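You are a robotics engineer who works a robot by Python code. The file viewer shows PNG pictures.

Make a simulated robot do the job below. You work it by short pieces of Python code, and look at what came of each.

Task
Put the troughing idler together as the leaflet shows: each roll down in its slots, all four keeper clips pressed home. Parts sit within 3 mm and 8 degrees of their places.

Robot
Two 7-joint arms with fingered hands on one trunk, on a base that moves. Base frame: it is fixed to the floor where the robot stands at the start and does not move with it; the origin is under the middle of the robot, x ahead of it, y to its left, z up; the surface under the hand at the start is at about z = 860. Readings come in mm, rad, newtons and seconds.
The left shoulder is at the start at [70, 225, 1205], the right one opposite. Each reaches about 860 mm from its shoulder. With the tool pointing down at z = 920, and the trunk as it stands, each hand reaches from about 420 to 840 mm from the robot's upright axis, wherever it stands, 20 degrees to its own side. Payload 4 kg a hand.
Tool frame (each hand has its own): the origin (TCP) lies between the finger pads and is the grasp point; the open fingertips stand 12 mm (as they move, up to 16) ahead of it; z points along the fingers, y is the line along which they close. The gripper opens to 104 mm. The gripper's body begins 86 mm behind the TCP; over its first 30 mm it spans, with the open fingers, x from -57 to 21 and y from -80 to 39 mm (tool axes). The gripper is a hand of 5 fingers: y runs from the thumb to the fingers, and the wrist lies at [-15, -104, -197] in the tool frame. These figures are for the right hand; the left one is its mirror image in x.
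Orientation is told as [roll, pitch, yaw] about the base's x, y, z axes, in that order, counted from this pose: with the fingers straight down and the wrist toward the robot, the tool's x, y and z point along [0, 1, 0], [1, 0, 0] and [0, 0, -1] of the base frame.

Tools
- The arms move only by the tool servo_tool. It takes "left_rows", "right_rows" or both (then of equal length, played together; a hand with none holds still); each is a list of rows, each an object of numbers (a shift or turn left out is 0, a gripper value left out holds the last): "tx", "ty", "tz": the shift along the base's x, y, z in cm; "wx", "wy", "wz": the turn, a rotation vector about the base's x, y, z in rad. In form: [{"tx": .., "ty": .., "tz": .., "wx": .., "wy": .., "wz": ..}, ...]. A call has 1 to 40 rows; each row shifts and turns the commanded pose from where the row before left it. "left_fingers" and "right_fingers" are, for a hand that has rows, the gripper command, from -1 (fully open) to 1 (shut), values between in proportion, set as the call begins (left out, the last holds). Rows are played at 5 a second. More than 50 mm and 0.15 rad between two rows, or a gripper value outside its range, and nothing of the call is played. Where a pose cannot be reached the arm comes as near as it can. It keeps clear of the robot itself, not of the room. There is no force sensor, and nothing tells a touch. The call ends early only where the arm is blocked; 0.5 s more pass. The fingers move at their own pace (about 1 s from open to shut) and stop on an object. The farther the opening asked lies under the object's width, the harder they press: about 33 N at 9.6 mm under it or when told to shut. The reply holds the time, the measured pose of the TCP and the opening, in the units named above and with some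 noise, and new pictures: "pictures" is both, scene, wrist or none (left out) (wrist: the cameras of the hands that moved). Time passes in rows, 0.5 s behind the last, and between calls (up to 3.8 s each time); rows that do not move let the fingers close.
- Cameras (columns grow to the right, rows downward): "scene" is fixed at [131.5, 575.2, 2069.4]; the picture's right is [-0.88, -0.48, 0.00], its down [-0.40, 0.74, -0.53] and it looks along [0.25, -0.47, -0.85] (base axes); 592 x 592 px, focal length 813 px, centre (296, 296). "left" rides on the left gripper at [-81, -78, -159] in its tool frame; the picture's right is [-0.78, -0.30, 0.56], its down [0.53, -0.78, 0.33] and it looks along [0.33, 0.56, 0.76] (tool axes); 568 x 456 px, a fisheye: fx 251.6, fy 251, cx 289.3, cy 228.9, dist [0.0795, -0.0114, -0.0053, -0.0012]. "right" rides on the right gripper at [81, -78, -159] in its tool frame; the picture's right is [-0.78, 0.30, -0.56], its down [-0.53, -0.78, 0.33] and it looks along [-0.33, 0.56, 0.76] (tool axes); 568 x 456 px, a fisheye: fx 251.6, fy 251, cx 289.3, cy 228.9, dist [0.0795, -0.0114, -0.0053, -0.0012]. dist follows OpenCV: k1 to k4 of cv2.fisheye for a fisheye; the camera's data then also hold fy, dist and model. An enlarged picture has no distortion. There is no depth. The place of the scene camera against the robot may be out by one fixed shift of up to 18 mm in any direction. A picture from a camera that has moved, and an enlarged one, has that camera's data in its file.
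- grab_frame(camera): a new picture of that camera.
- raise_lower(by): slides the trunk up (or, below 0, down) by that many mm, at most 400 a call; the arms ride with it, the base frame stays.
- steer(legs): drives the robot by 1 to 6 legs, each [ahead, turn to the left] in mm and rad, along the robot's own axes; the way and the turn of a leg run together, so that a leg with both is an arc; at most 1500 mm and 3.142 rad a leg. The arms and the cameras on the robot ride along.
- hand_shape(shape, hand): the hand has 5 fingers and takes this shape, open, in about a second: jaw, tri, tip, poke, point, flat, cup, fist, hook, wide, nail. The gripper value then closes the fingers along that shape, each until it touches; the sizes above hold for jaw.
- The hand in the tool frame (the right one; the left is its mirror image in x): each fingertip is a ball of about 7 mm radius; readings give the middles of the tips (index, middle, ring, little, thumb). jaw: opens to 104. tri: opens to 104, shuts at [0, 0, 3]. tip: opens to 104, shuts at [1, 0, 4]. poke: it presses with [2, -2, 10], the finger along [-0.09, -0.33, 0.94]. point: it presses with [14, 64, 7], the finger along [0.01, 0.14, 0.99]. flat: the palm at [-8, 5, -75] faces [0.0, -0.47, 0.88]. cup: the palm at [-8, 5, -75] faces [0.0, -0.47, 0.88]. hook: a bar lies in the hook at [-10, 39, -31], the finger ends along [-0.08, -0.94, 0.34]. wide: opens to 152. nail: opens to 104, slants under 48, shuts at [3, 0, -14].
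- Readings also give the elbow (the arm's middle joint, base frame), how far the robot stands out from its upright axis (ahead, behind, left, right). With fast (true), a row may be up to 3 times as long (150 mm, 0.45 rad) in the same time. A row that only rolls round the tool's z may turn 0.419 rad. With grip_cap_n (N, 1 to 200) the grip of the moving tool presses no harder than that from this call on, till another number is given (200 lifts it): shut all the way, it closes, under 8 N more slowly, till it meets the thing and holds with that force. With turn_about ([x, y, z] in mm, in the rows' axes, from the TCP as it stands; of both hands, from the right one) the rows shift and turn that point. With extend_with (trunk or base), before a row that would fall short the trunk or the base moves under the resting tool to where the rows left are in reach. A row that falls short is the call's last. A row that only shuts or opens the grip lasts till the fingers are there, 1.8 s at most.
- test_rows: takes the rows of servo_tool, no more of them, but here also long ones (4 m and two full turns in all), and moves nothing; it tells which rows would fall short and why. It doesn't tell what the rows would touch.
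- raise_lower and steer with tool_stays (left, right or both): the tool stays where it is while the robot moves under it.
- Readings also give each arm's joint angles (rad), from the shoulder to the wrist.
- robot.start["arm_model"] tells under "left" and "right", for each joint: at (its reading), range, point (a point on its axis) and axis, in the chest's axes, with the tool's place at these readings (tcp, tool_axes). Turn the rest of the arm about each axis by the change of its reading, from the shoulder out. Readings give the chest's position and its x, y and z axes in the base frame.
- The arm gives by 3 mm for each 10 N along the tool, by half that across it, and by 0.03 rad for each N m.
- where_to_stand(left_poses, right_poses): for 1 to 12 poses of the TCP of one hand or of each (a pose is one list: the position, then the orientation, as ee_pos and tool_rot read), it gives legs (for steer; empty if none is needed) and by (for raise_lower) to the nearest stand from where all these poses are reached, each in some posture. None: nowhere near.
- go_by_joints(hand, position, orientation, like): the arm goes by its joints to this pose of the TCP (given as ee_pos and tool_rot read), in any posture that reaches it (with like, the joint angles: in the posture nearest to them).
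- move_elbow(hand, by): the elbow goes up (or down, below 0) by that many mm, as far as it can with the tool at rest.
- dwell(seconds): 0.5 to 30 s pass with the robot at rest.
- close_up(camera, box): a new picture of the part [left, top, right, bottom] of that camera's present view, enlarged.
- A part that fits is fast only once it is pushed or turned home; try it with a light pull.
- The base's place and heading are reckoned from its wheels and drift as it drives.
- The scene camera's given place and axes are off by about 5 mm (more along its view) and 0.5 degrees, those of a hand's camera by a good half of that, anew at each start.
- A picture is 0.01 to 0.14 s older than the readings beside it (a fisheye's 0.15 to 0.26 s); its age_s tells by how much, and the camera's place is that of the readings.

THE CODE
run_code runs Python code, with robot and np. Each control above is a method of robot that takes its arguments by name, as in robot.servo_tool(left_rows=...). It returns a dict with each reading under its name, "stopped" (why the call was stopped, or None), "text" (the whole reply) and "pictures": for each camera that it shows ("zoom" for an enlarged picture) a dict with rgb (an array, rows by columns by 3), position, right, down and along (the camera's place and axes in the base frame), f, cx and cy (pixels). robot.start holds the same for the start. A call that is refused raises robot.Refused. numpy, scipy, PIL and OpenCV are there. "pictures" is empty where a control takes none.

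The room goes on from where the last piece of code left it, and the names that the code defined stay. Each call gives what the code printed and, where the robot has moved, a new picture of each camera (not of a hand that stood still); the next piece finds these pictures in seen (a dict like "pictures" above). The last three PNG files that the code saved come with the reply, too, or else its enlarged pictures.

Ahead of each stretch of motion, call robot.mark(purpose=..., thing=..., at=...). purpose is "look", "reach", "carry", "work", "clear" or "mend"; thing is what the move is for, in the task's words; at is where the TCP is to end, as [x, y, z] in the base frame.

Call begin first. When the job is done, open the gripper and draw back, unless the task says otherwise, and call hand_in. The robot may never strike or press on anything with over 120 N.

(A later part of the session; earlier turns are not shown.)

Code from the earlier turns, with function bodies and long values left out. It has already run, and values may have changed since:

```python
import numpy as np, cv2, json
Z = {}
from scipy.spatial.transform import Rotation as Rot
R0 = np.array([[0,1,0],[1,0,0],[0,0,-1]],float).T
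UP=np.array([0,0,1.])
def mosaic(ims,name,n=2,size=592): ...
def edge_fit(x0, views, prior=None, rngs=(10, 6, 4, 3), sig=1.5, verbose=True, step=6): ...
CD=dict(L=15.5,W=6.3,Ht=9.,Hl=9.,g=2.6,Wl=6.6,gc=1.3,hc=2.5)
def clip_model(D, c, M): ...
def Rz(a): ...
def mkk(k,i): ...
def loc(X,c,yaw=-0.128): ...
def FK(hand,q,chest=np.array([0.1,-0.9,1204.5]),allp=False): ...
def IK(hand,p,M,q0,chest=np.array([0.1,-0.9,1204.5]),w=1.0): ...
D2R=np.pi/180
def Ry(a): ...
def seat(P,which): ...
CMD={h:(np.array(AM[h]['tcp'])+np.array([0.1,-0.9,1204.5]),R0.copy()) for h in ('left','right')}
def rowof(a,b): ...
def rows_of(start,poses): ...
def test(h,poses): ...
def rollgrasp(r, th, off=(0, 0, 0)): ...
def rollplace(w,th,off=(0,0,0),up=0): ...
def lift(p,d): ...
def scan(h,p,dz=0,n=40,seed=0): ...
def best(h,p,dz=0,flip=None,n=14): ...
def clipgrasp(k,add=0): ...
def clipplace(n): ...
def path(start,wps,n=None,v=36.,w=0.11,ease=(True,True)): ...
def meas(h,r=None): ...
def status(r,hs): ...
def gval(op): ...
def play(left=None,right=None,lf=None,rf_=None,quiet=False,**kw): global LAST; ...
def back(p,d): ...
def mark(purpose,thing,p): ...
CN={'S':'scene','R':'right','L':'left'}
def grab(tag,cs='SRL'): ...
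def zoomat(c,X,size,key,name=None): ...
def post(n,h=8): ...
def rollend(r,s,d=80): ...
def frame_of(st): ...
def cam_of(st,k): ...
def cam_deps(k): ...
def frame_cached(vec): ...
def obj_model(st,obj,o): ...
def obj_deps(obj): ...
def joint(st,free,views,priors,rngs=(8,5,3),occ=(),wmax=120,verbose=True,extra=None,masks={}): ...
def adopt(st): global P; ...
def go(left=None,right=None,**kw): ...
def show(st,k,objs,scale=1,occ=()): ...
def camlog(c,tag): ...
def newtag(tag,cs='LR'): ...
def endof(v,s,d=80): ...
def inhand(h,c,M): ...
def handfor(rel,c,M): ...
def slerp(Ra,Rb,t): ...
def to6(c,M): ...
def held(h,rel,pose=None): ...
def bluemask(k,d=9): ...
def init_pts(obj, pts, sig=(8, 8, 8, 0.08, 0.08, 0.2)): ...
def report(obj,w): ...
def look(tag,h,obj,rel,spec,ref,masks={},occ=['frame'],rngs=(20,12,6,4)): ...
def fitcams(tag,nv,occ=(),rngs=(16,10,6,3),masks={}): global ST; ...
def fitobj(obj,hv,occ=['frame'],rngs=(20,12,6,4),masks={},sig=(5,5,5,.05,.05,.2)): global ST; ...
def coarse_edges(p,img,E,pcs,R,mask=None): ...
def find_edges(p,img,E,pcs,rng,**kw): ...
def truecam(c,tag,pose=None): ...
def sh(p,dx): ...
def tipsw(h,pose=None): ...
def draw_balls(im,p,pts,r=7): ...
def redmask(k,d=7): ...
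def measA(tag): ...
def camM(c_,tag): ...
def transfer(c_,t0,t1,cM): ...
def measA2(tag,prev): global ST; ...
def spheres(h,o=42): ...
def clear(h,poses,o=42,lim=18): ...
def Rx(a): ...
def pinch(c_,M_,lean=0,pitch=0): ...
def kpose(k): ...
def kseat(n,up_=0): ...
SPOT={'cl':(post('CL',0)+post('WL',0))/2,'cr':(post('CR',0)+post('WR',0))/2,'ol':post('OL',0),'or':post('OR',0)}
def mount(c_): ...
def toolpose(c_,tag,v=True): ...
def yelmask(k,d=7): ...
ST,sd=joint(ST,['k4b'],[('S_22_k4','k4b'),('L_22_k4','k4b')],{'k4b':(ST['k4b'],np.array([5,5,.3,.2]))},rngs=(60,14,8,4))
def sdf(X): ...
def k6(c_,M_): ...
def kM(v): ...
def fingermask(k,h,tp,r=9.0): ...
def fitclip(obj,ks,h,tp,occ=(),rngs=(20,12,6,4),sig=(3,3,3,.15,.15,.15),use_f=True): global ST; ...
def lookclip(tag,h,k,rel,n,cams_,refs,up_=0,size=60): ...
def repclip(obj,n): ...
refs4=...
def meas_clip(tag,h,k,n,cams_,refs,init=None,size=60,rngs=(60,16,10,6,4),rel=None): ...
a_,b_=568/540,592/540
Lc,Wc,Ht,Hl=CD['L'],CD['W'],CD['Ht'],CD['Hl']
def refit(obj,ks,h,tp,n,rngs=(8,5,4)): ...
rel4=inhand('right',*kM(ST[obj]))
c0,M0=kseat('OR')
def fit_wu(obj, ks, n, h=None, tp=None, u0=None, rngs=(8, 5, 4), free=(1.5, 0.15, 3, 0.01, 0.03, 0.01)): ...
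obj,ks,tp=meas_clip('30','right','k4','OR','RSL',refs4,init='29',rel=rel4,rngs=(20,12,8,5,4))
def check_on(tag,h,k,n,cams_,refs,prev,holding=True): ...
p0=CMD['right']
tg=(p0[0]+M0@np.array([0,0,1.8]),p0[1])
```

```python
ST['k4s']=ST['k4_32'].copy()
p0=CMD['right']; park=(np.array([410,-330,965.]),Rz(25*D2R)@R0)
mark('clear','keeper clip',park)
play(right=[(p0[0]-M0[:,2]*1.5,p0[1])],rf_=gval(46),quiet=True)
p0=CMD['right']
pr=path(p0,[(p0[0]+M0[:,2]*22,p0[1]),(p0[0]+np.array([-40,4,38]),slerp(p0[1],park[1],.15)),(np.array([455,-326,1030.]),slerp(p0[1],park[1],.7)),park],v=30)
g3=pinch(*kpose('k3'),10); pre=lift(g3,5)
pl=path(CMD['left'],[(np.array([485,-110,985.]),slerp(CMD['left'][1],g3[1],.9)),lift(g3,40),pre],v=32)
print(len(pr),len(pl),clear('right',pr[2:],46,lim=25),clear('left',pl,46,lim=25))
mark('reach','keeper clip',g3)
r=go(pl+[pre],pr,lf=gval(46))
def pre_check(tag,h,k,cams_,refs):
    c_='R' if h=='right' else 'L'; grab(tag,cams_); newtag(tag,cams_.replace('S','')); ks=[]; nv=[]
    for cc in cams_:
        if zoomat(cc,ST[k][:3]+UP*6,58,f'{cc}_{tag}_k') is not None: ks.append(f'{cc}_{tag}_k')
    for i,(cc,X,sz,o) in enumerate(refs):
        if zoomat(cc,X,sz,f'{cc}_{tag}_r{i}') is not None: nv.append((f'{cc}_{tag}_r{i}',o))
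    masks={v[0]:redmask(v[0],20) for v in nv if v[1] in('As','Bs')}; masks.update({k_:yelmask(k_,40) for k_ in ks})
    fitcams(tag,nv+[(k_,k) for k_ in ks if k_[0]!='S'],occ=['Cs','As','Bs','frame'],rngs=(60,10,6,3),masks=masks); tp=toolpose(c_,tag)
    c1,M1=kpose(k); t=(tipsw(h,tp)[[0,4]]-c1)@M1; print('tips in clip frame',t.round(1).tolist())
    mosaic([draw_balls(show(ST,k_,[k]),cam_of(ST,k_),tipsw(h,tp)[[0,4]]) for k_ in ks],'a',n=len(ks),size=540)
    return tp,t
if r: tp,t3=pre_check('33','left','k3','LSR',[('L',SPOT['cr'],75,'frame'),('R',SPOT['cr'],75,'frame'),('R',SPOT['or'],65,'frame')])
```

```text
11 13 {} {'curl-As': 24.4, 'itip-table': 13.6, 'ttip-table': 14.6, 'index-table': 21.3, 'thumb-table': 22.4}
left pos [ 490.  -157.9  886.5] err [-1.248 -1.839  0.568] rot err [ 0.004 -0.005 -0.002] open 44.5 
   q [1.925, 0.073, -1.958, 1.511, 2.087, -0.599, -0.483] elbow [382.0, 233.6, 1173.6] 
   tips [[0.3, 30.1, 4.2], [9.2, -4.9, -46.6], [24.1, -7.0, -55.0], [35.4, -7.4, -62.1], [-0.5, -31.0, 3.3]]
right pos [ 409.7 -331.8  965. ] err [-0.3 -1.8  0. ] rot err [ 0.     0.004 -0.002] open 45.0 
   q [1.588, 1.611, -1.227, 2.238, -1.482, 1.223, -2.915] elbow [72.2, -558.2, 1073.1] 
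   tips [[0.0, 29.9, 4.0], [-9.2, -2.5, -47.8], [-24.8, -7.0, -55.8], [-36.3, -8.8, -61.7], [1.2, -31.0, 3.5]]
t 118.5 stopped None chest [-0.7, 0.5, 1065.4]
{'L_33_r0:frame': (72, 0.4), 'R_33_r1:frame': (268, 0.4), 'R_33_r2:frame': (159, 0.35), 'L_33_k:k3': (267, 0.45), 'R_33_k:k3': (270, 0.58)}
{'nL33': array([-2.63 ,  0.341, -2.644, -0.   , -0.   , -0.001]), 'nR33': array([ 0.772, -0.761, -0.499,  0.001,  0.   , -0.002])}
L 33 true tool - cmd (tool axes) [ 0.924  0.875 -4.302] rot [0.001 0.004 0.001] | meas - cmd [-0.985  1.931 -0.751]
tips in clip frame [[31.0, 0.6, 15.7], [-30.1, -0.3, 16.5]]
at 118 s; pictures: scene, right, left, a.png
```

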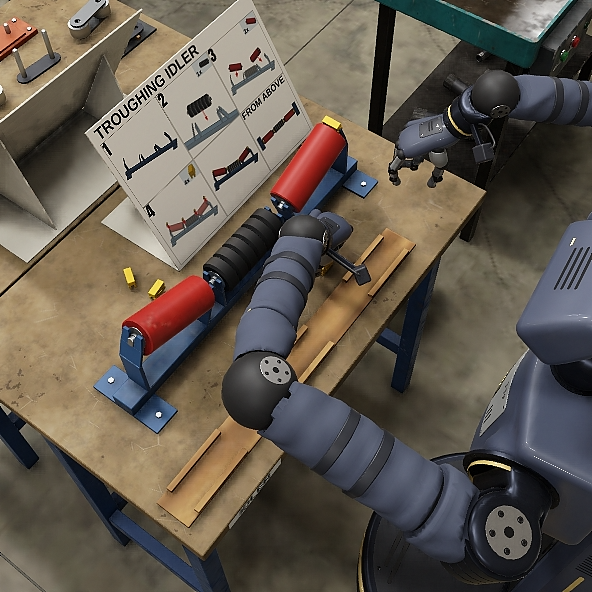

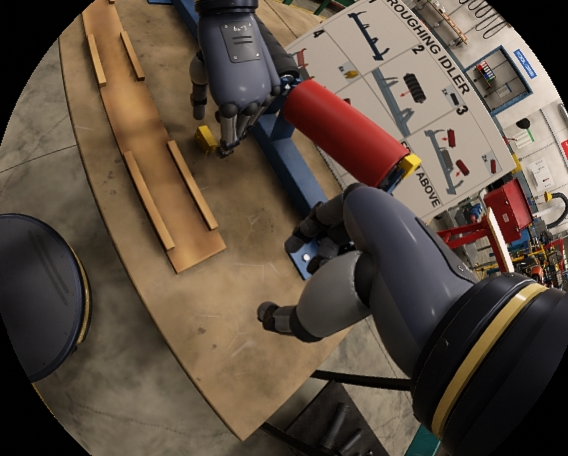

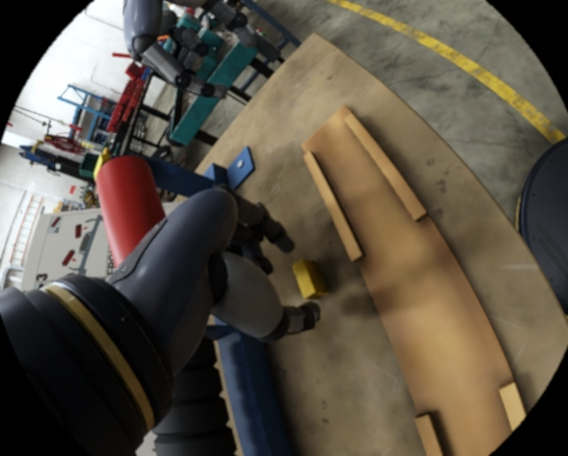

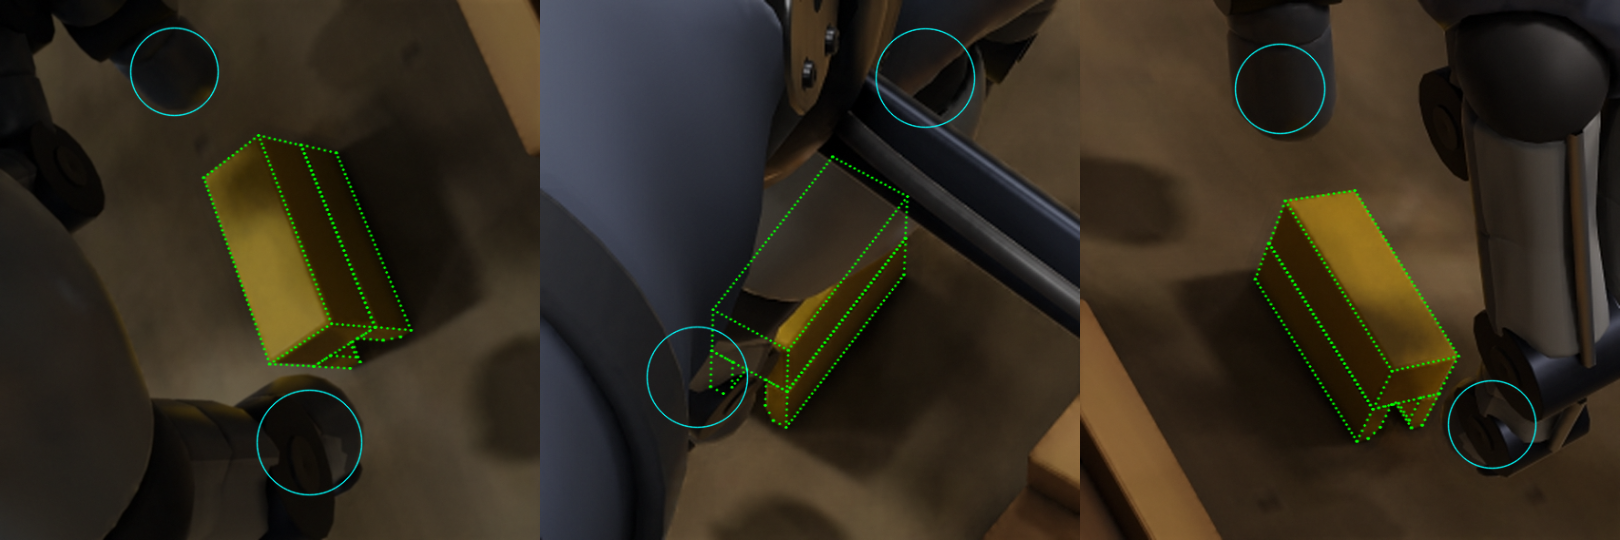

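```python
r=robot.dwell(seconds=0.5); LAST=r; status(r,['left'])
tp,t3=pre_check('34','left','k3','LSR',[('L',SPOT['cr'],75,'frame'),('R',SPOT['cr'],75,'frame'),('R',SPOT['or'],65,'frame')])
```

```text
left pos [ 489.8 -158.1  886.4] err [-1.448 -2.039  0.468] rot err [ 0.004 -0.005 -0.002] open 44.5 
   q [1.925, 0.073, -1.958, 1.511, 2.087, -0.599, -0.483] elbow [383.8, 231.0, 1171.8] 
   tips [[0.3, 30.1, 4.2], [9.2, -4.9, -46.6], [24.1, -7.0, -55.0], [35.4, -7.4, -62.1], [-0.5, -31.0, 3.3]]
t 119.0 stopped None chest [-0.8, 0.5, 1065.4]
{'L_34_r0:frame': (74, 0.59), 'R_34_r1:frame': (276, 0.49), 'R_34_r2:frame': (160, 0.33), 'L_34_k:k3': (268, 0.74), 'R_34_k:k3': (269, 0.54)}
{'nL34': array([ 0.143,  0.843, -3.435, -0.001, -0.001,  0.003]), 'nR34': array([ 0.921, -0.81 , -0.296,  0.   ,  0.   , -0.001])}
L 34 true tool - cmd (tool axes) [-1.304 -0.539 -3.254] rot [0.002 0.007 0.004] | meas - cmd [-1.183  2.147 -0.684]
tips in clip frame [[29.6, -1.5, 14.3], [-31.5, -2.2, 15.2]]
at 119 s; pictures: scene, a.png
```

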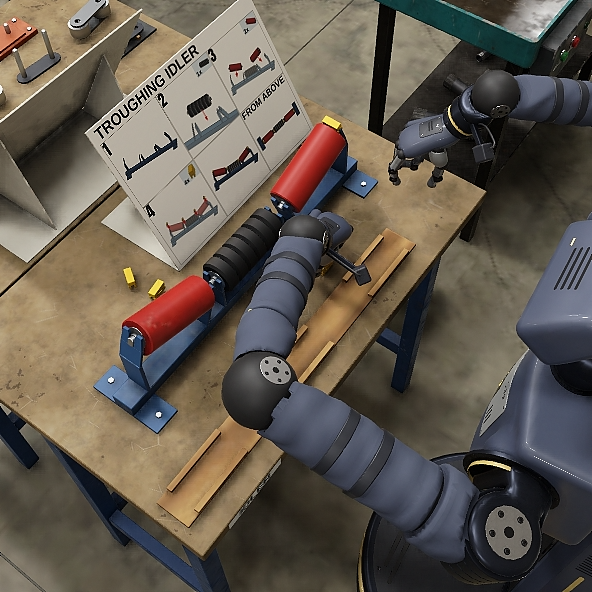

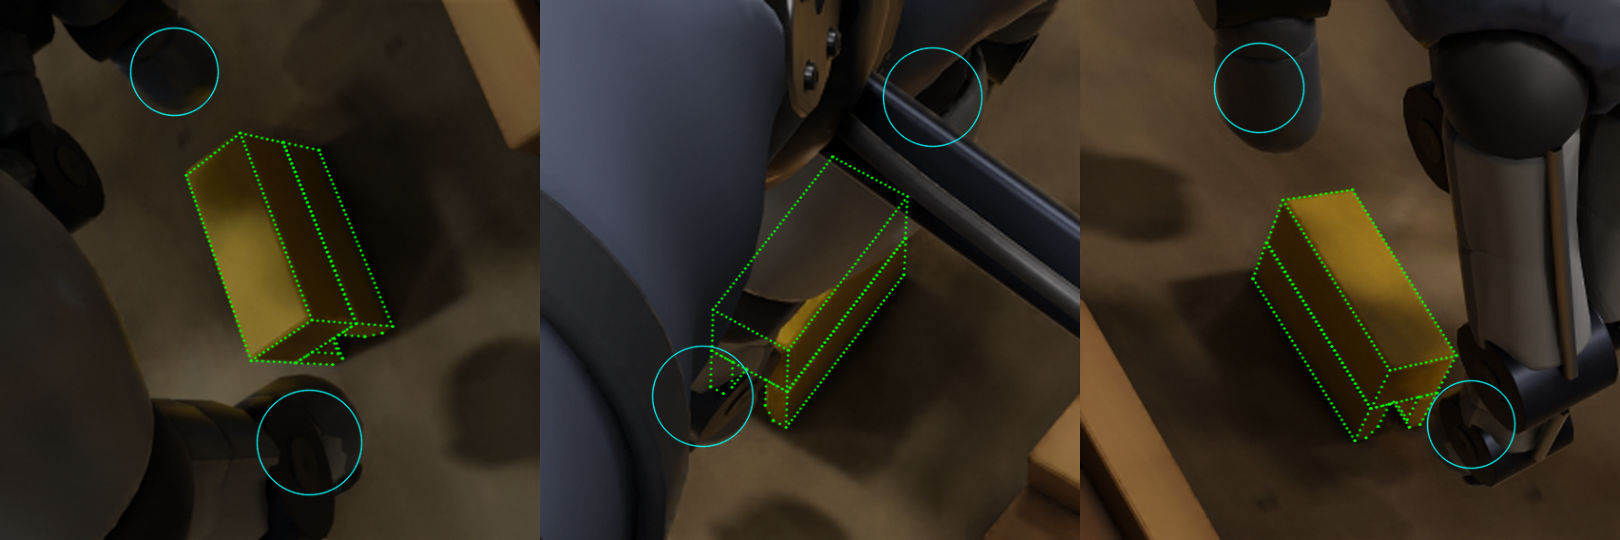

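```python
_tp0=toolpose
def toolpose(c_,tag,v=True,free=False):
    pos,R=_tp0(c_,tag,False); m=CMD[CN[c_]]; t,Mm=mount(c_)
    if free:
        d=R@(-t/np.linalg.norm(t)); g=Z[f'{c_}_{tag}_full']; Mg=np.stack([g['right'],g['down'],g['along']],1); pg=g['position']-Mg@Mm.T@t
        al=((meas(CN[c_])[0]-m[0])@d+(pg-m[0])@d)/3
        pos=pos+d*(al-(pos-m[0])@d)
    if v: print(c_,tag,'true tool - cmd (tool axes)',m[1].T@(pos-m[0]),'rot',Rot.from_matrix(m[1].T@R).as_rotvec(),'| meas - cmd',m[1].T@(meas(CN[c_])[0]-m[0]))
    return pos,R
tp=toolpose('L','34',free=True); c_,M_=kpose('k3'); t3=(tipsw('left',tp)[[0,4]]-c_)@M_; print(t3)
d=np.array([0,0,6.2])-t3.mean(0); d[0]*=.5; print(d)
p0=CMD['left']; g=(p0[0]+M_@d,p0[1])
mark('reach','keeper clip',g)
play([(p0[0]+.6*(g[0]-p0[0]),g[1]),g],quiet=True)
r=play([g,g],lf=1.0,grip_cap_n=20)
def post_grasp(tag,prev,h,k,cams_):
    c_='R' if h=='right' else 'L'; grab(tag,cams_); newtag(tag,cams_.replace('S','')); obj=f'{k}_{tag}'; ST[obj]=k6(*kpose(k)); ks=[]
    for cc in cams_:
        if cc!='S': ST['n'+cc+tag]=ST['n'+cc+prev].copy()
        if zoomat(cc,ST[k][:3]+UP*3,52,f'{cc}_{tag}_k') is not None: ks.append(f'{cc}_{tag}_k')
    tp=toolpose(c_,tag,free=True); fitclip(obj,ks,h,tp,rngs=(25,16,10,6,4),occ=['Cs','Bs','As'],sig=(2,2,.7,.1,.1,.15))
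    c0,M0=kpose(k); c1,M1=kM(ST[obj]); print('shift',M0.T@(c1-c0),'rot',Rot.from_matrix(M0.T@M1).as_rotvec()/D2R,'tips in clip',((tipsw(h,tp)[[0,4]]-c1)@M1).round(1).tolist())
    mosaic([show(ST,k_,[obj]) for k_ in ks],'a',n=len(ks),size=540); return obj
obj=post_grasp('35','34','left','k3','LR')
```

```text
L 34 true tool - cmd (tool axes) [ 0.074  0.776 -0.581] rot [0.002 0.007 0.004] | meas - cmd [-1.183  2.147 -0.684]
[[ 30.869   0.3    11.874]
 [-30.232  -0.41   12.779]]
[-0.159  0.055 -6.127]
left pos [ 490.2 -155.7  880. ] err [-1.116  0.206  0.195] rot err [ 0.003 -0.005 -0.001] open 27.0 
   q [1.915, 0.072, -1.965, 1.513, 2.077, -0.588, -0.48] elbow [382.9, 232.1, 1172.9] 
   tips [[-3.8, 20.2, 4.6], [8.6, -4.6, -53.8], [24.9, -6.6, -62.5], [36.0, -7.5, -67.5], [1.1, -19.6, 2.1]]
t 121.5 stopped None chest [-0.9, 0.5, 1065.4]
L 35 true tool - cmd (tool axes) [-0.185 -0.363 -0.906] rot [0.003 0.007 0.004] | meas - cmd [-1.077 -0.118 -0.388]
{'L_35_k:k3_35': (191, 0.76), 'R_35_k:k3_35': (181, 0.55)}
sd [0.103 0.079 0.162 0.01  0.009 0.008]
shift [-0.438 -0.663 -1.133] rot [-4.177  1.281 -4.508] tips in clip [[20.2, -2.1, 6.3], [-19.9, -0.9, 9.1]]
at 121 s; pictures: scene, left, a.png
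```

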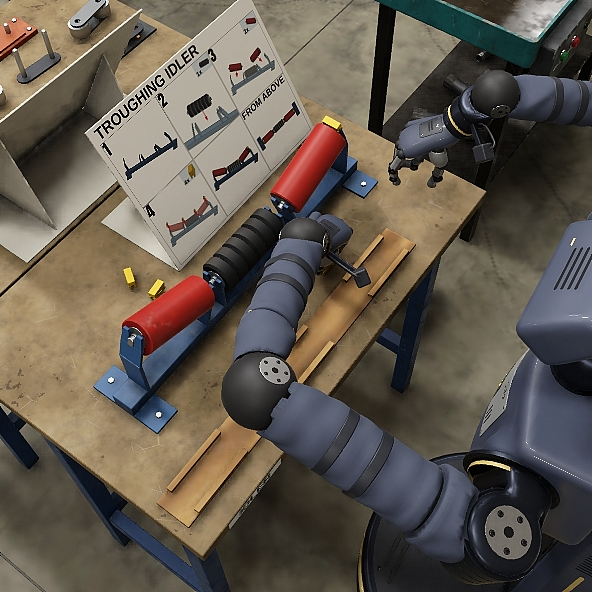

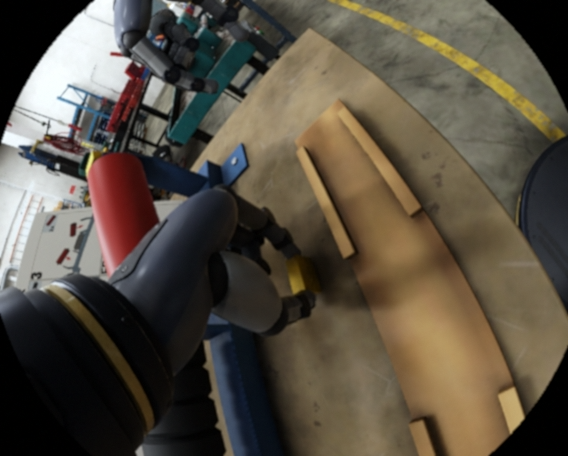

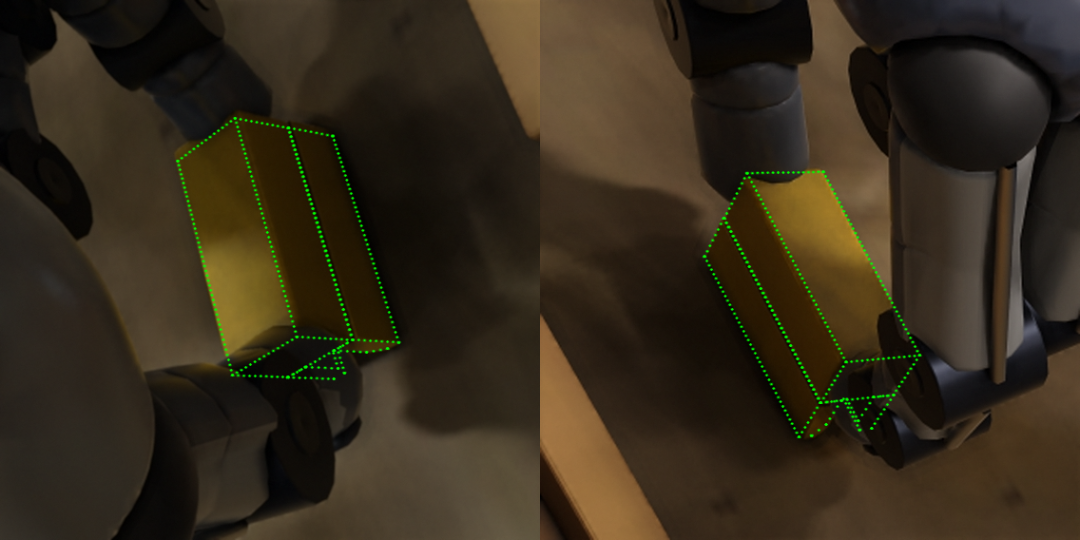

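```python
def handgap(pl_,pr_):
    A=spheres('left',30);B=spheres('right',46)
    ca=np.concatenate([v[0] for v in A.values()]);ra=np.concatenate([v[1] for v in A.values()]);cb=np.concatenate([v[0] for v in B.values()])@pr_[1].T+pr_[0];rb=np.concatenate([v[1] for v in B.values()])
    return round(min((np.linalg.norm((ca@p[1].T+p[0])[:,None]-cb[None],axis=2)-ra[:,None]-rb[None]).min() for p in pl_),1)
rel3=inhand('left',*kM(ST[obj])); print(rel3[0])
hov=handfor(rel3,*kseat('CR',22)); p0=CMD['left']; R1,R2=p0[1],hov[1]
wps=[lift(p0,28),(np.array([495,-152,975.]),slerp(R1,R2,.4)),(np.array([535,-150,1025.]),slerp(R1,R2,.9)),handfor(rel3,*kseat('CR',44)),hov]
pl=path(p0,wps,v=30,w=.12); print(len(pl),clear('left',pl,28,lim=22),handgap(pl,CMD['right']))
mark('carry','keeper clip',hov)
r=go(pl+[hov,hov])
refs3=[('L',SPOT['cr']-UP*15,75,'frame'),('L',SPOT['or'],65,'frame'),('L',endof(ST['As'],1,50),80,'As'),('R',SPOT['cr']-UP*15,75,'frame'),('R',SPOT['or']-UP*10,65,'frame')]
if r: obj,ks,tp=meas_clip('36','left','k3','CR','LRS',refs3,init='35',rel=rel3,rngs=(25,16,10,6,4))
```

```text
[-1.923 -0.279 10.275]
19 {'itip-table': 17.8, 'ttip-table': 18.8, 'itip-Cs': 15.9, 'ttip-As': 17.8, 'itip-As': 21.0, 'ttip-Cs': 17.5, 'ttip-WR': 20.2, 'thumb-As': 20.3} 63.1
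left pos [ 591.1 -155.2  996. ] err [-2.083  0.327 -0.066] rot err [ 0.003  0.001 -0.004] open 26.7 
   q [1.908, -0.321, -1.651, 0.913, 1.232, -1.552, 1.086] elbow [360.0, 100.3, 1166.0] 
   tips [[-5.2, 19.9, 3.7], [8.7, -2.1, -59.2], [25.1, -3.6, -65.9], [37.0, -5.7, -69.7], [-4.6, -21.2, 3.1]]
t 126.6 stopped None chest [0.8, -1.4, 1066.7]
{'L_36_r0:frame': (188, 0.52), 'L_36_r1:frame': (56, 0.48), 'L_36_r2:As': (223, 0.73), 'R_36_r3:frame': (348, 0.28), 'R_36_r4:frame': (165, 0.28)}
{'nL36': array([-0.123,  1.524,  0.098,  0.   , -0.   ,  0.   ]), 'nR36': array([ 1.088, -1.085,  0.064,  0.001, -0.   , -0.001])}
L 36 true tool - cmd (tool axes) [ 0.707 -2.122 -0.465] rot [-0.002  0.003  0.005] | meas - cmd [ 0.217 -2.097  0.068]
{'L_36_k:k3_36': (64, 1.49), 'R_36_k:k3_36': (56, 0.9), 'S_36_k:k3_36': (92, 1.12)}
sd [0.081 0.051 0.051 0.005 0.005 0.004]
clip (w,n,u) [ 0.172  2.61  17.469] rot [ 5.731  0.738 -4.797] leg ends [array([15.638,  2.23 ,  8.149]), array([-15.451,   4.815,   8.68 ])]
tips in clip [[18.18483122151069, -2.8350940999616143, 11.831278496024398], [-22.478582926245704, -8.855149880437288, 11.412138605284879]] clip in tool [-1.258  2.084 15.773] [ 0.852 -8.604  9.221]
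at 127 s; pictures: scene, left, a.png
```

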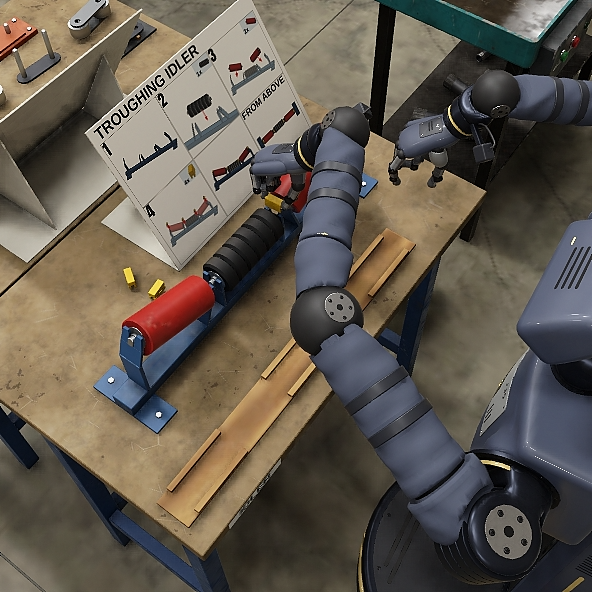

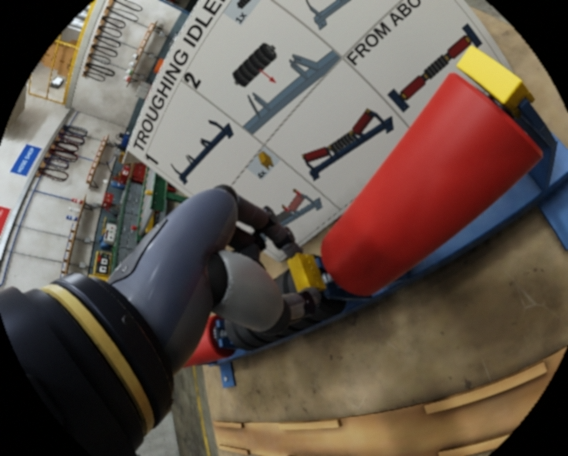

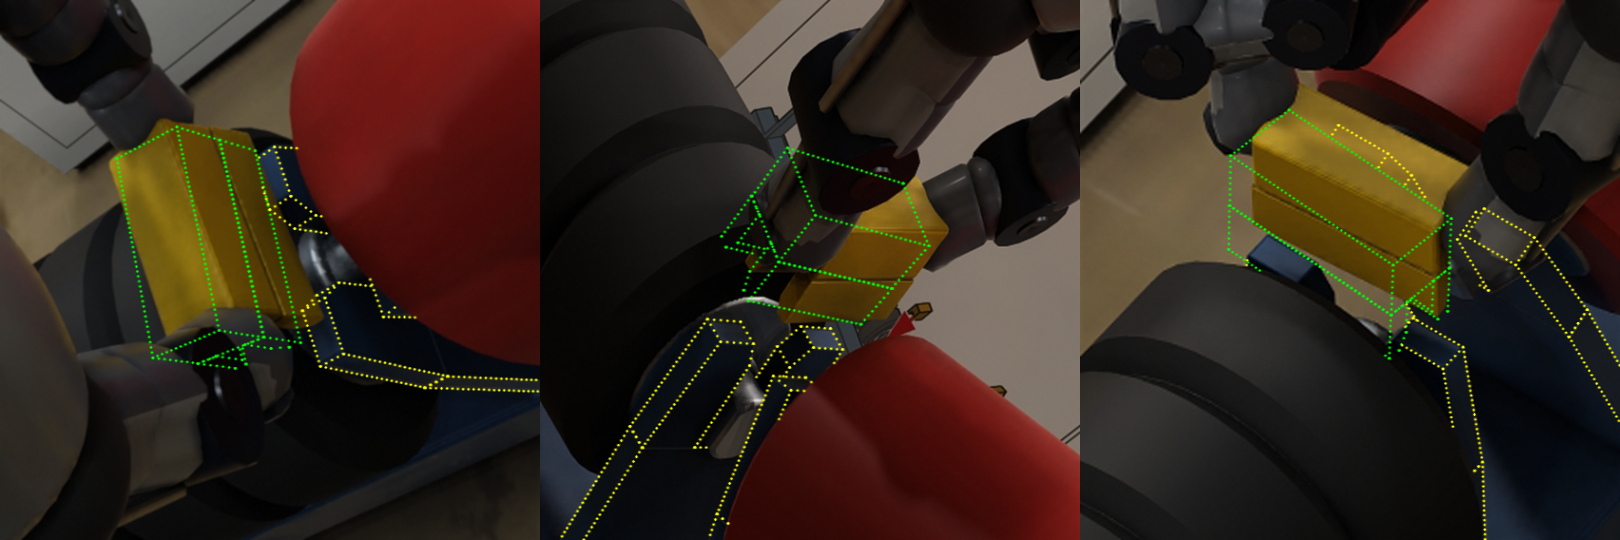

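```python
def pick(obj,lst):
    init_pts(obj,[(k,(sx*Lc,sy*Wc,Ht if top else -Hl),u*(b_ if k[0]=='S' else a_),v*(b_ if k[0]=='S' else a_)) for k,sx,sy,top,u,v in lst],sig=(9,9,9,.3,.3,.3))
pick(obj,[('L_36_k',1,1,1,110,163),('L_36_k',1,-1,1,163,119),('L_36_k',1,-1,0,250,132),('L_36_k',-1,-1,0,322,320),('R_36_k',1,1,1,377,178),('R_36_k',1,-1,1,408,232),('R_36_k',-1,-1,0,243,322),('S_36_k',1,1,1,173,138),('S_36_k',1,-1,1,221,83),('S_36_k',1,1,0,173,226),('S_36_k',-1,1,0,360,322),('S_36_k',-1,1,1,360,232)])
repclip(obj,'CR'); refit(obj,ks,'left',tp,'CR')
```

```text
clip (w,n,u) [-1.221 -2.641 21.12 ] rot [ 1.601 -1.101  4.041] leg ends [array([14.503, -1.286, 12.34 ]), array([-16.614,  -3.476,  11.71 ])]
{'L_36_k:k3_36': (180, 0.9), 'R_36_k:k3_36': (101, 0.62), 'S_36_k:k3_36': (204, 0.7)}
sd [0.063 0.028 0.035 0.004 0.004 0.003]
clip (w,n,u) [-1.119 -2.575 21.216] rot [ 1.363 -0.542  4.705] leg ends [array([14.504, -1.078, 12.282]), array([-16.589,  -3.633,  11.957])]
tips in clip [[19.3, -1.7, 7.3], [-21.8, -0.9, 7.4]] clip in tool [-5.244  0.515 10.849] [  0.934 -12.929  -0.404]
at 127 s; pictures: a.png
```

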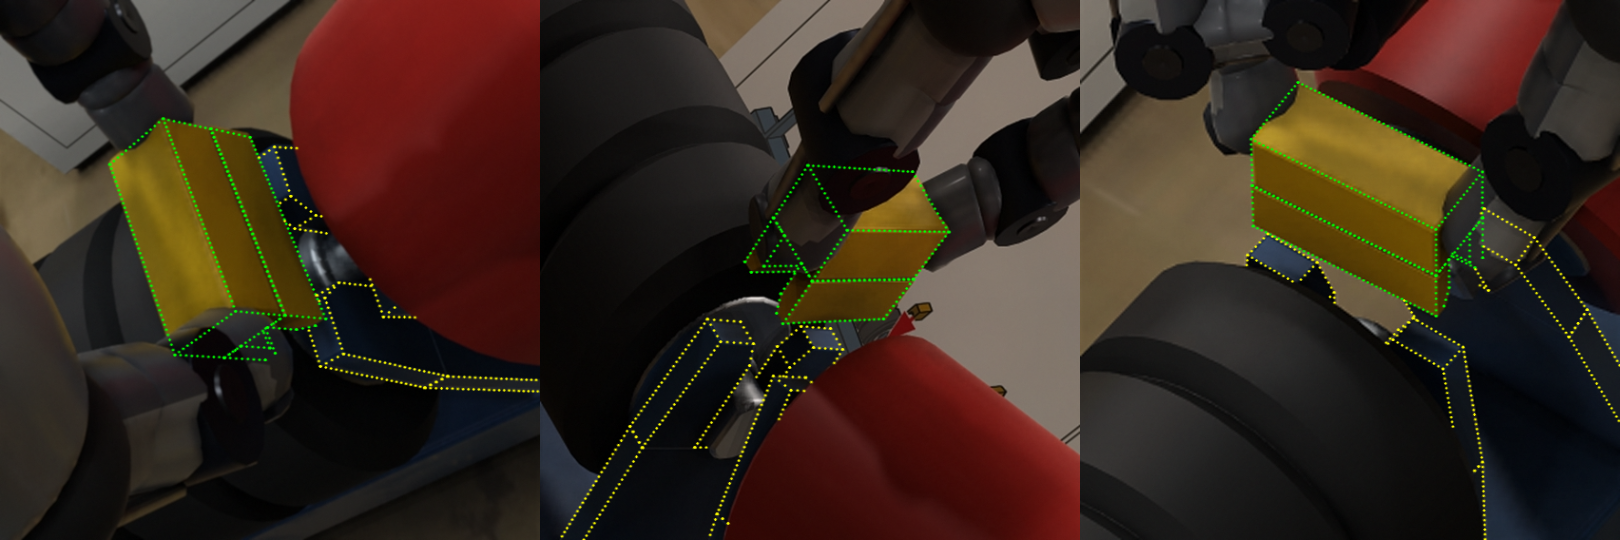

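```python
rel3=inhand('left',*kM(ST[obj]))
tg=handfor(rel3,*kseat('CR',11.5))
mark('carry','keeper clip',tg)
r=go(path(CMD['left'],[handfor(rel3,*kseat('CR',15)),tg],v=5,w=.04)+[tg])
if r: obj,ks,tp=meas_clip('37','left','k3','CR','LRS',refs3,init='36',rel=rel3,rngs=(12,8,5,4))
```

```text
left pos [ 595.1 -153.6  986.6] err [ 0.194 -0.61   0.31 ] rot err [ 0.001  0.004 -0.004] open 26.7 
   q [1.883, -0.267, -1.637, 0.983, 1.223, -1.496, 1.049] elbow [367.6, 119.2, 1160.8] 
   tips [[-5.2, 19.9, 3.7], [8.7, -2.1, -59.2], [25.1, -3.6, -65.9], [37.0, -5.7, -69.7], [-4.6, -21.2, 3.1]]
t 128.2 stopped None chest [0.9, -1.4, 1066.7]
{'L_37_r0:frame': (170, 0.52), 'L_37_r1:frame': (72, 0.74), 'L_37_r2:As': (230, 0.71), 'R_37_r3:frame': (318, 0.27), 'R_37_r4:frame': (166, 0.36)}
{'nL37': array([-0.502,  0.558, -0.662,  0.001,  0.   ,  0.002]), 'nR37': array([ 1.142, -1.036, -0.075,  0.   , -0.001, -0.001])}
L 37 true tool - cmd (tool axes) [-0.767 -1.58  -1.41 ] rot [0.002 0.003 0.004] | meas - cmd [-0.498  0.276 -0.427]
{'L_37_k:k3_37': (176, 1.06), 'R_37_k:k3_37': (111, 0.83), 'S_37_k:k3_37': (175, 0.61)}
sd [0.062 0.032 0.037 0.004 0.004 0.003]
clip (w,n,u) [ 1.233 -0.939 11.337] rot [ 0.076  0.926 -0.019] leg ends [array([16.684, -0.931,  1.986]), array([-14.512,  -0.921,   2.49 ])]
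tips in clip [[18.41239103539994, -2.3945622854477593, 8.269393783111239], [-22.68736503654527, -1.64639326590948, 7.844783438431103]] clip in tool [-4.722  1.248 11.763] [  1.633 -12.863  -0.233]
at 128 s; pictures: scene, left, a.png
```

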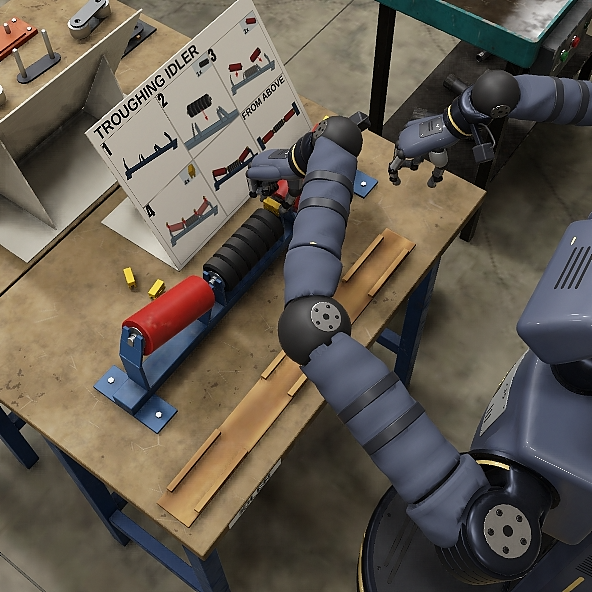

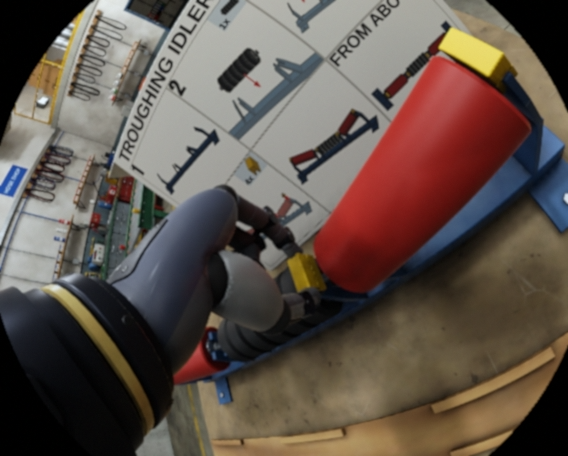

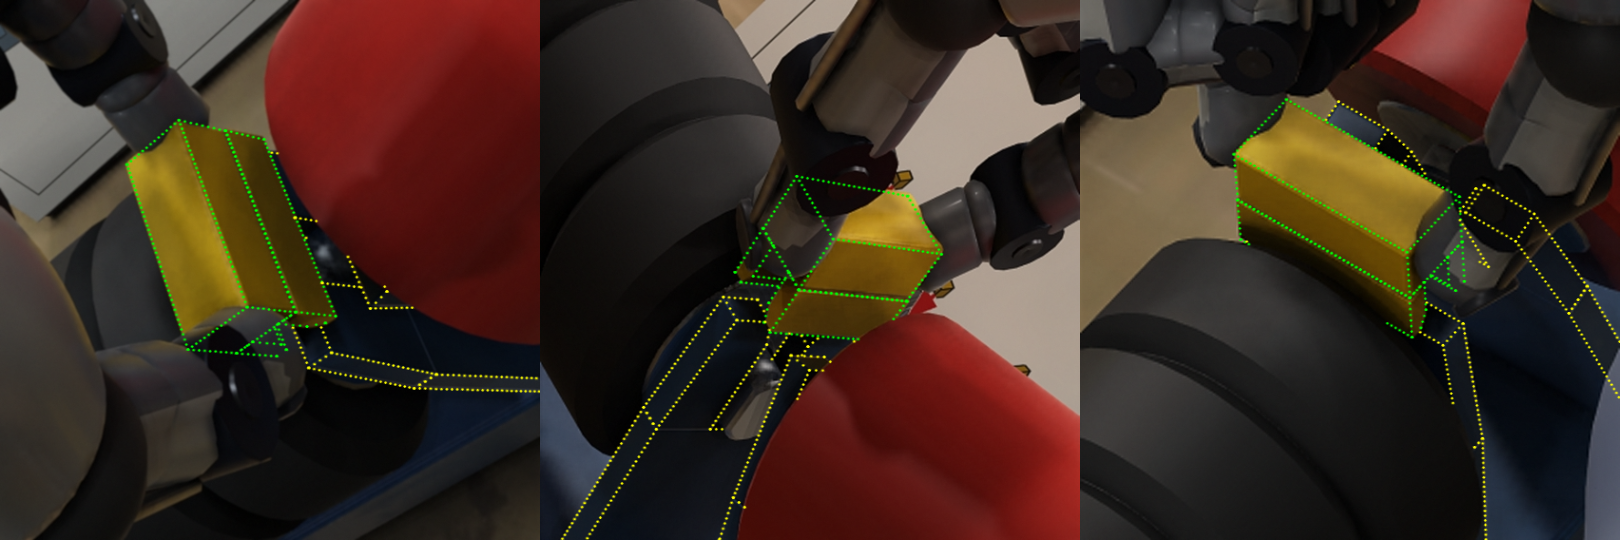

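```python
def press(h,n,obj,over=7.0,gain=.85):
    c0,M0=kseat(n); c1,M1=kM(ST[obj]); e=M0.T@(c1-c0); p0=CMD[h]
    a=(p0[0]+M0@np.array([-gain*e[0],-gain*e[1],-1.0]),p0[1]); tg=(a[0]+M0[:,2]*(1.0-e[2]-over),p0[1])
    mark('work','keeper clip',tg); ps=[a]+path(a,[tg],v=3.6)+[tg]
    return go(**{h:ps})
def pull(h,n,d=9.5):
    c0,M0=kseat(n); p0=CMD[h]; tg=(p0[0]+M0[:,2]*d,p0[1]); mark('work','keeper clip',tg)
    return go(**{h:[(p0[0]+(tg[0]-p0[0])*t,p0[1]) for t in (.45,.8,1,1)]})
r=press('left','CR',obj)
ST['k3_home']=k6(*kseat('CR',.3))
x=check_on('38','left','k3','CR','LRS',refs3,'home')
```

```text
left pos [ 593.5 -153.4  974. ] err [-0.466 -1.333  6.047] rot err [-0.    -0.003 -0.001] open 27.0 
   q [1.861, -0.257, -1.648, 1.014, 1.201, -1.487, 1.08] elbow [369.7, 124.0, 1153.8] 
   tips [[-3.9, 19.8, 4.4], [8.7, -2.1, -59.2], [25.1, -3.6, -65.9], [37.0, -5.7, -69.7], [-4.0, -20.1, 2.8]]
t 130.4 stopped None chest [0.9, 0.3, 1066.9]
{'L_38_r0:frame': (166, 0.44), 'L_38_r1:frame': (90, 0.35), 'L_38_r2:As': (226, 0.44), 'R_38_r3:frame': (296, 0.41), 'R_38_r4:frame': (166, 0.29)}
{'nL38': array([-0.833,  1.785, -0.18 ,  0.002, -0.001,  0.002]), 'nR38': array([ 0.404, -1.401,  0.062, -0.   , -0.   , -0.001])}
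L 38 true tool - cmd (tool axes) [ 1.062 -1.197 -6.591] rot [-0.005  0.003  0.003] | meas - cmd [-0.009 -0.2   -6.207]
{'L_38_k': (143, 1.19), 'R_38_k': (84, 0.73), 'S_38_k': (57, 0.41)}
on plate CR : w,n,u [-0.19 -0.04  0.43] rot [-0.  -1.1  0.1]
at 130 s; pictures: scene, left, a.png
```

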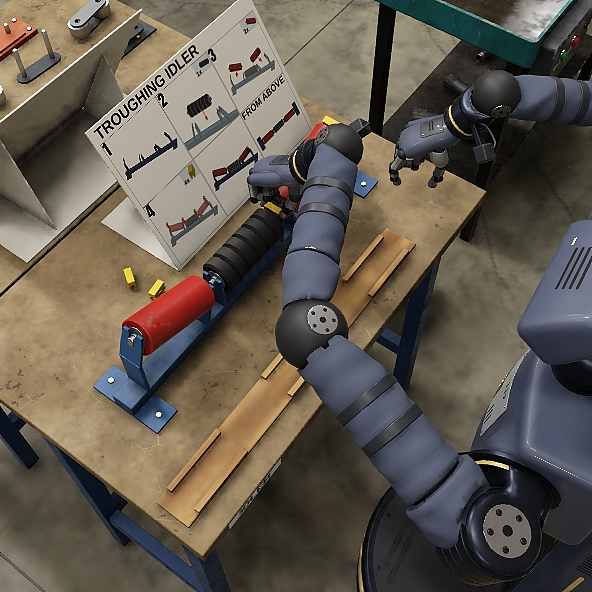

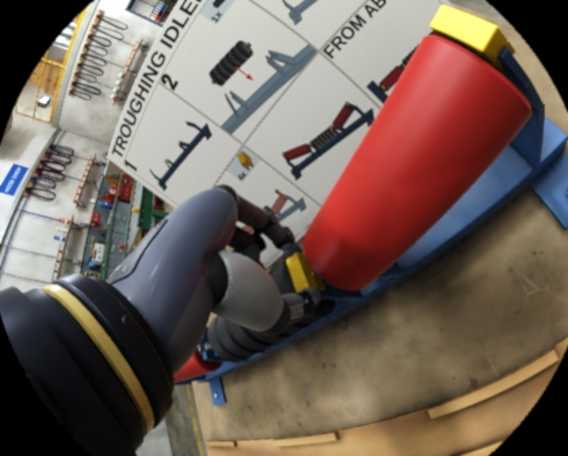

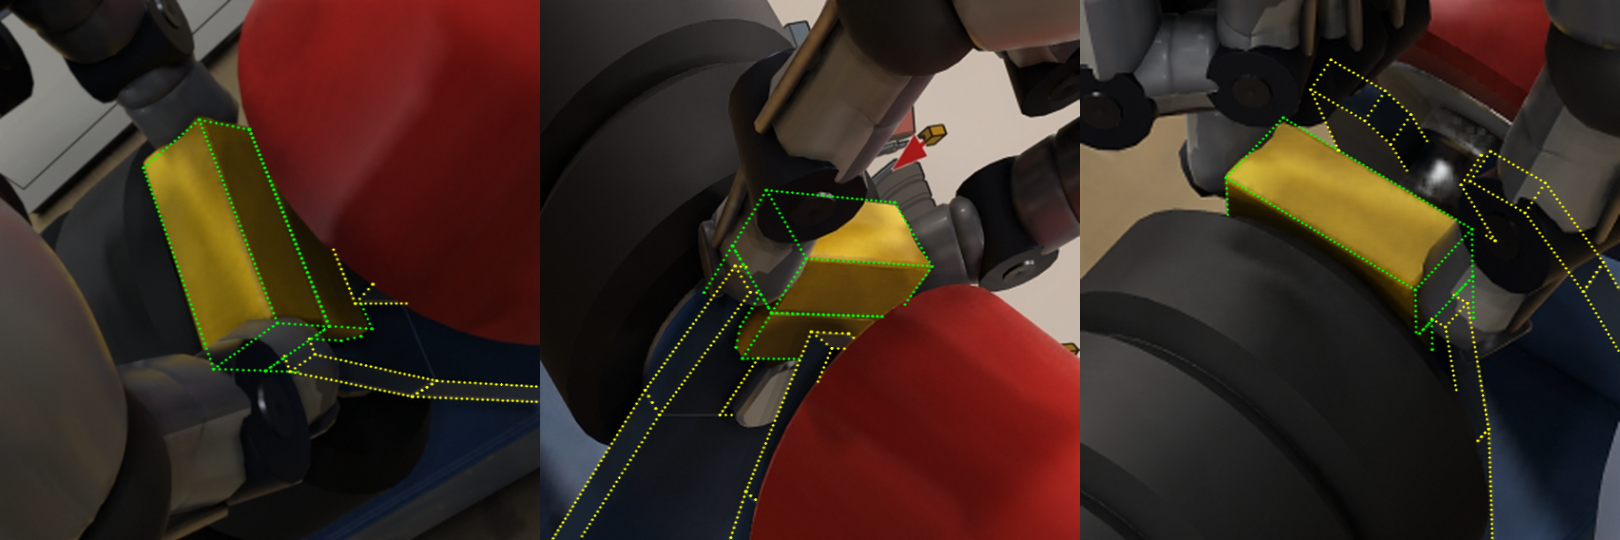

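```python
r=pull('left','CR',9.6)
x=check_on('39','left','k3','CR','LRS',refs3,'38')
```

```text
left pos [ 594.9 -152.9  979. ] err [ 0.934 -0.833  1.447] rot err [ 0.005  0.004 -0.004] open 26.9 
   q [1.866, -0.26, -1.639, 1.002, 1.208, -1.494, 1.063] elbow [370.7, 121.7, 1157.8] 
   tips [[-5.4, 20.4, 4.3], [8.7, -2.1, -59.2], [25.1, -3.6, -65.9], [37.0, -5.7, -69.7], [-4.9, -21.0, 2.7]]
t 131.5 stopped None chest [0.4, 0.6, 1065.7]
{'L_39_r0:frame': (161, 0.41), 'L_39_r1:frame': (83, 0.36), 'L_39_r2:As': (228, 0.55), 'R_39_r3:frame': (309, 0.28), 'R_39_r4:frame': (167, 0.27)}
{'nL39': array([0.67 , 0.411, 1.399, 0.001, 0.   , 0.003]), 'nR39': array([ 0.207, -2.102,  1.989,  0.001, -0.   ,  0.   ])}
L 39 true tool - cmd (tool axes) [-0.295 -0.921  0.987] rot [0.002 0.007 0.006] | meas - cmd [-0.371  1.056 -1.552]
{'L_39_k': (156, 0.65), 'R_39_k': (87, 0.57), 'S_39_k': (39, 1.75)}
on plate CR : w,n,u [ 0.2  -0.26  0.74] rot [ 0.3 -0.3 -0.1]
at 131 s; pictures: scene, left, a.png
```

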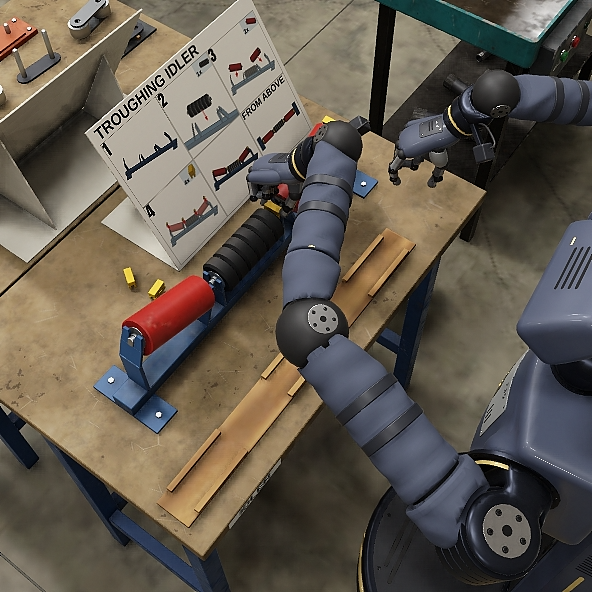

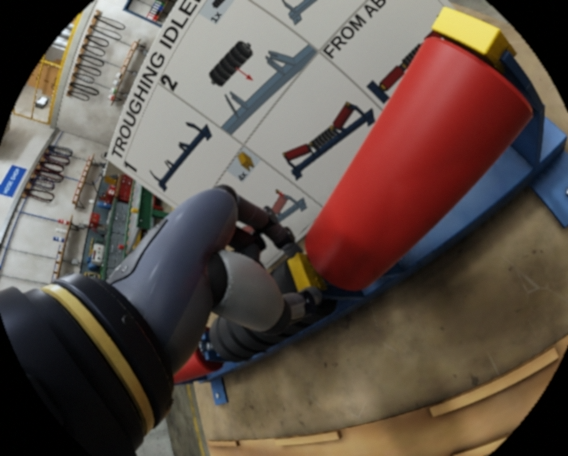

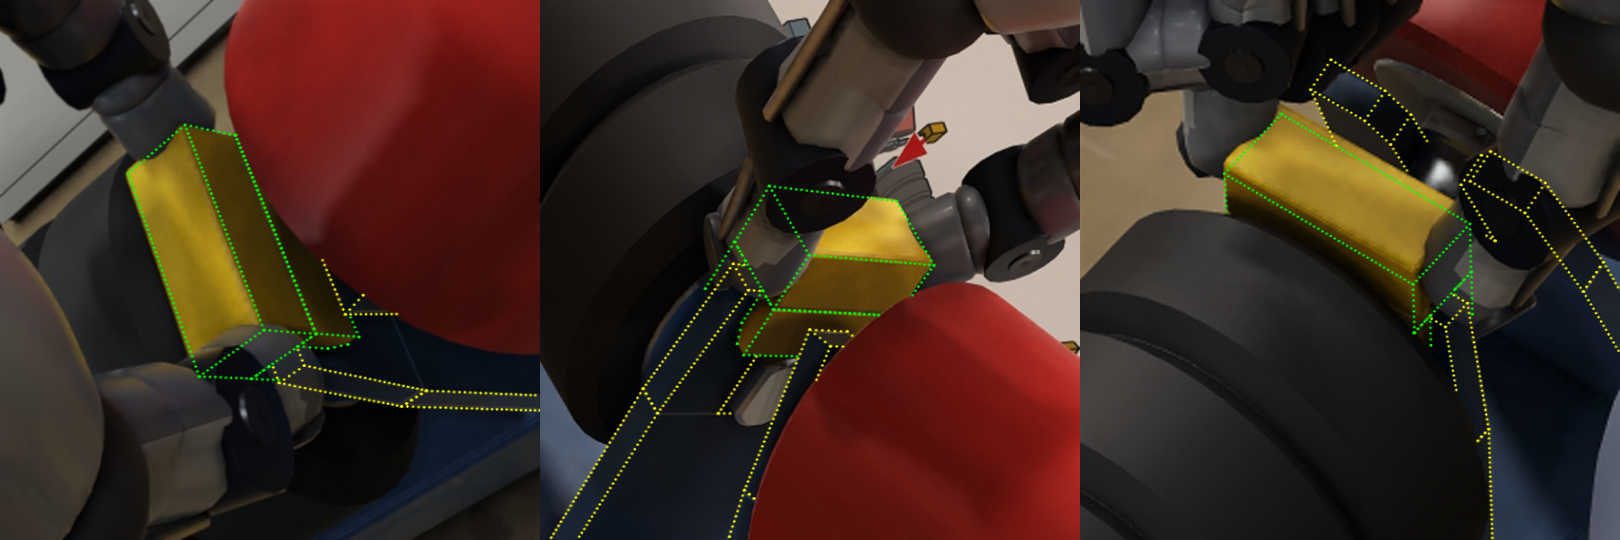

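```python
for t_ in ('37','38'):
    c1,M1=kM(ST['k3_'+t_]); l=cam_of(ST,f'L_{t_}_full'); tp_=_tp0('L',t_,False); print(t_,'clip in tool',tp_[1].T@(c1-tp_[0]),Rot.from_matrix(tp_[1].T@M1@R0).as_rotvec()/D2R)
for t_ in ('28','29','30','31','32'):
    c1,M1=kM(ST['k4_'+t_]); tp_=_tp0('R',t_,False); print(t_,'clip in tool',tp_[1].T@(c1-tp_[0]),Rot.from_matrix(tp_[1].T@M1@R0).as_rotvec()/D2R)
r=robot.dwell(seconds=0.5); LAST=r; status(r,['left'])
ST['k3_g']=k6(*kseat('CR',3))
x=check_on('40','left','k3','CR','LRS',refs3,'g')
c1,M1=kM(ST['k3_40']); tp=_tp0('L','40',False); print('tips in clip',((tipsw('left',tp)[[0,4]]-c1)@M1).round(1).tolist())
```

```text
37 clip in tool [-4.722  1.248 11.763] [  1.633 -12.863  -0.233]
38 clip in tool [-4.808  0.518  9.719] [  0.048 -12.96   -0.494]
28 clip in tool [-1.006 -1.771 11.472] [  0.43  -16.552  -0.492]
29 clip in tool [-0.84  -1.947 10.562] [ -0.064 -16.502  -0.841]
30 clip in tool [-0.479 -1.858  9.881] [ -0.487 -15.878  -0.977]
31 clip in tool [-0.956 -1.603 11.001] [ -0.84  -15.63   -1.241]
32 clip in tool [-1.168 -1.996 11.591] [ -0.855 -15.556  -1.033]
left pos [ 595.1 -153.   978.8] err [ 1.134 -0.933  1.247] rot err [ 0.006  0.006 -0.002] open 26.9 
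   q [1.866, -0.26, -1.639, 1.002, 1.208, -1.494, 1.065] elbow [370.7, 121.7, 1157.8] 
   tips [[-5.4, 20.4, 4.3], [8.7, -2.1, -59.2], [25.1, -3.6, -65.9], [37.0, -5.7, -69.7], [-4.9, -21.0, 2.7]]
t 132.0 stopped None chest [0.6, 0.6, 1065.7]
{'L_40_r0:frame': (161, 0.49), 'L_40_r1:frame': (84, 0.48), 'L_40_r2:As': (228, 0.63), 'R_40_r3:frame': (320, 0.3), 'R_40_r4:frame': (157, 0.29)}
{'nL40': array([-1.036, -0.158, -0.409,  0.001,  0.   ,  0.001]), 'nR40': array([ 0.268, -2.072,  1.289,  0.001, -0.   ,  0.   ])}
L 40 true tool - cmd (tool axes) [ 0.027 -0.792 -1.353] rot [0.002 0.006 0.005] | meas - cmd [-0.488  1.264 -1.37 ]
{'L_40_k': (153, 0.76), 'R_40_k': (94, 0.75), 'S_40_k': (89, 1.02)}
on plate CR : w,n,u [ 0.33 -0.37  3.07] rot [ 0.2 -1.   0.6]
tips in clip [[19.8, -1.6, 6.7], [-21.6, -0.8, 8.5]]
at 132 s; pictures: scene, a.png
```

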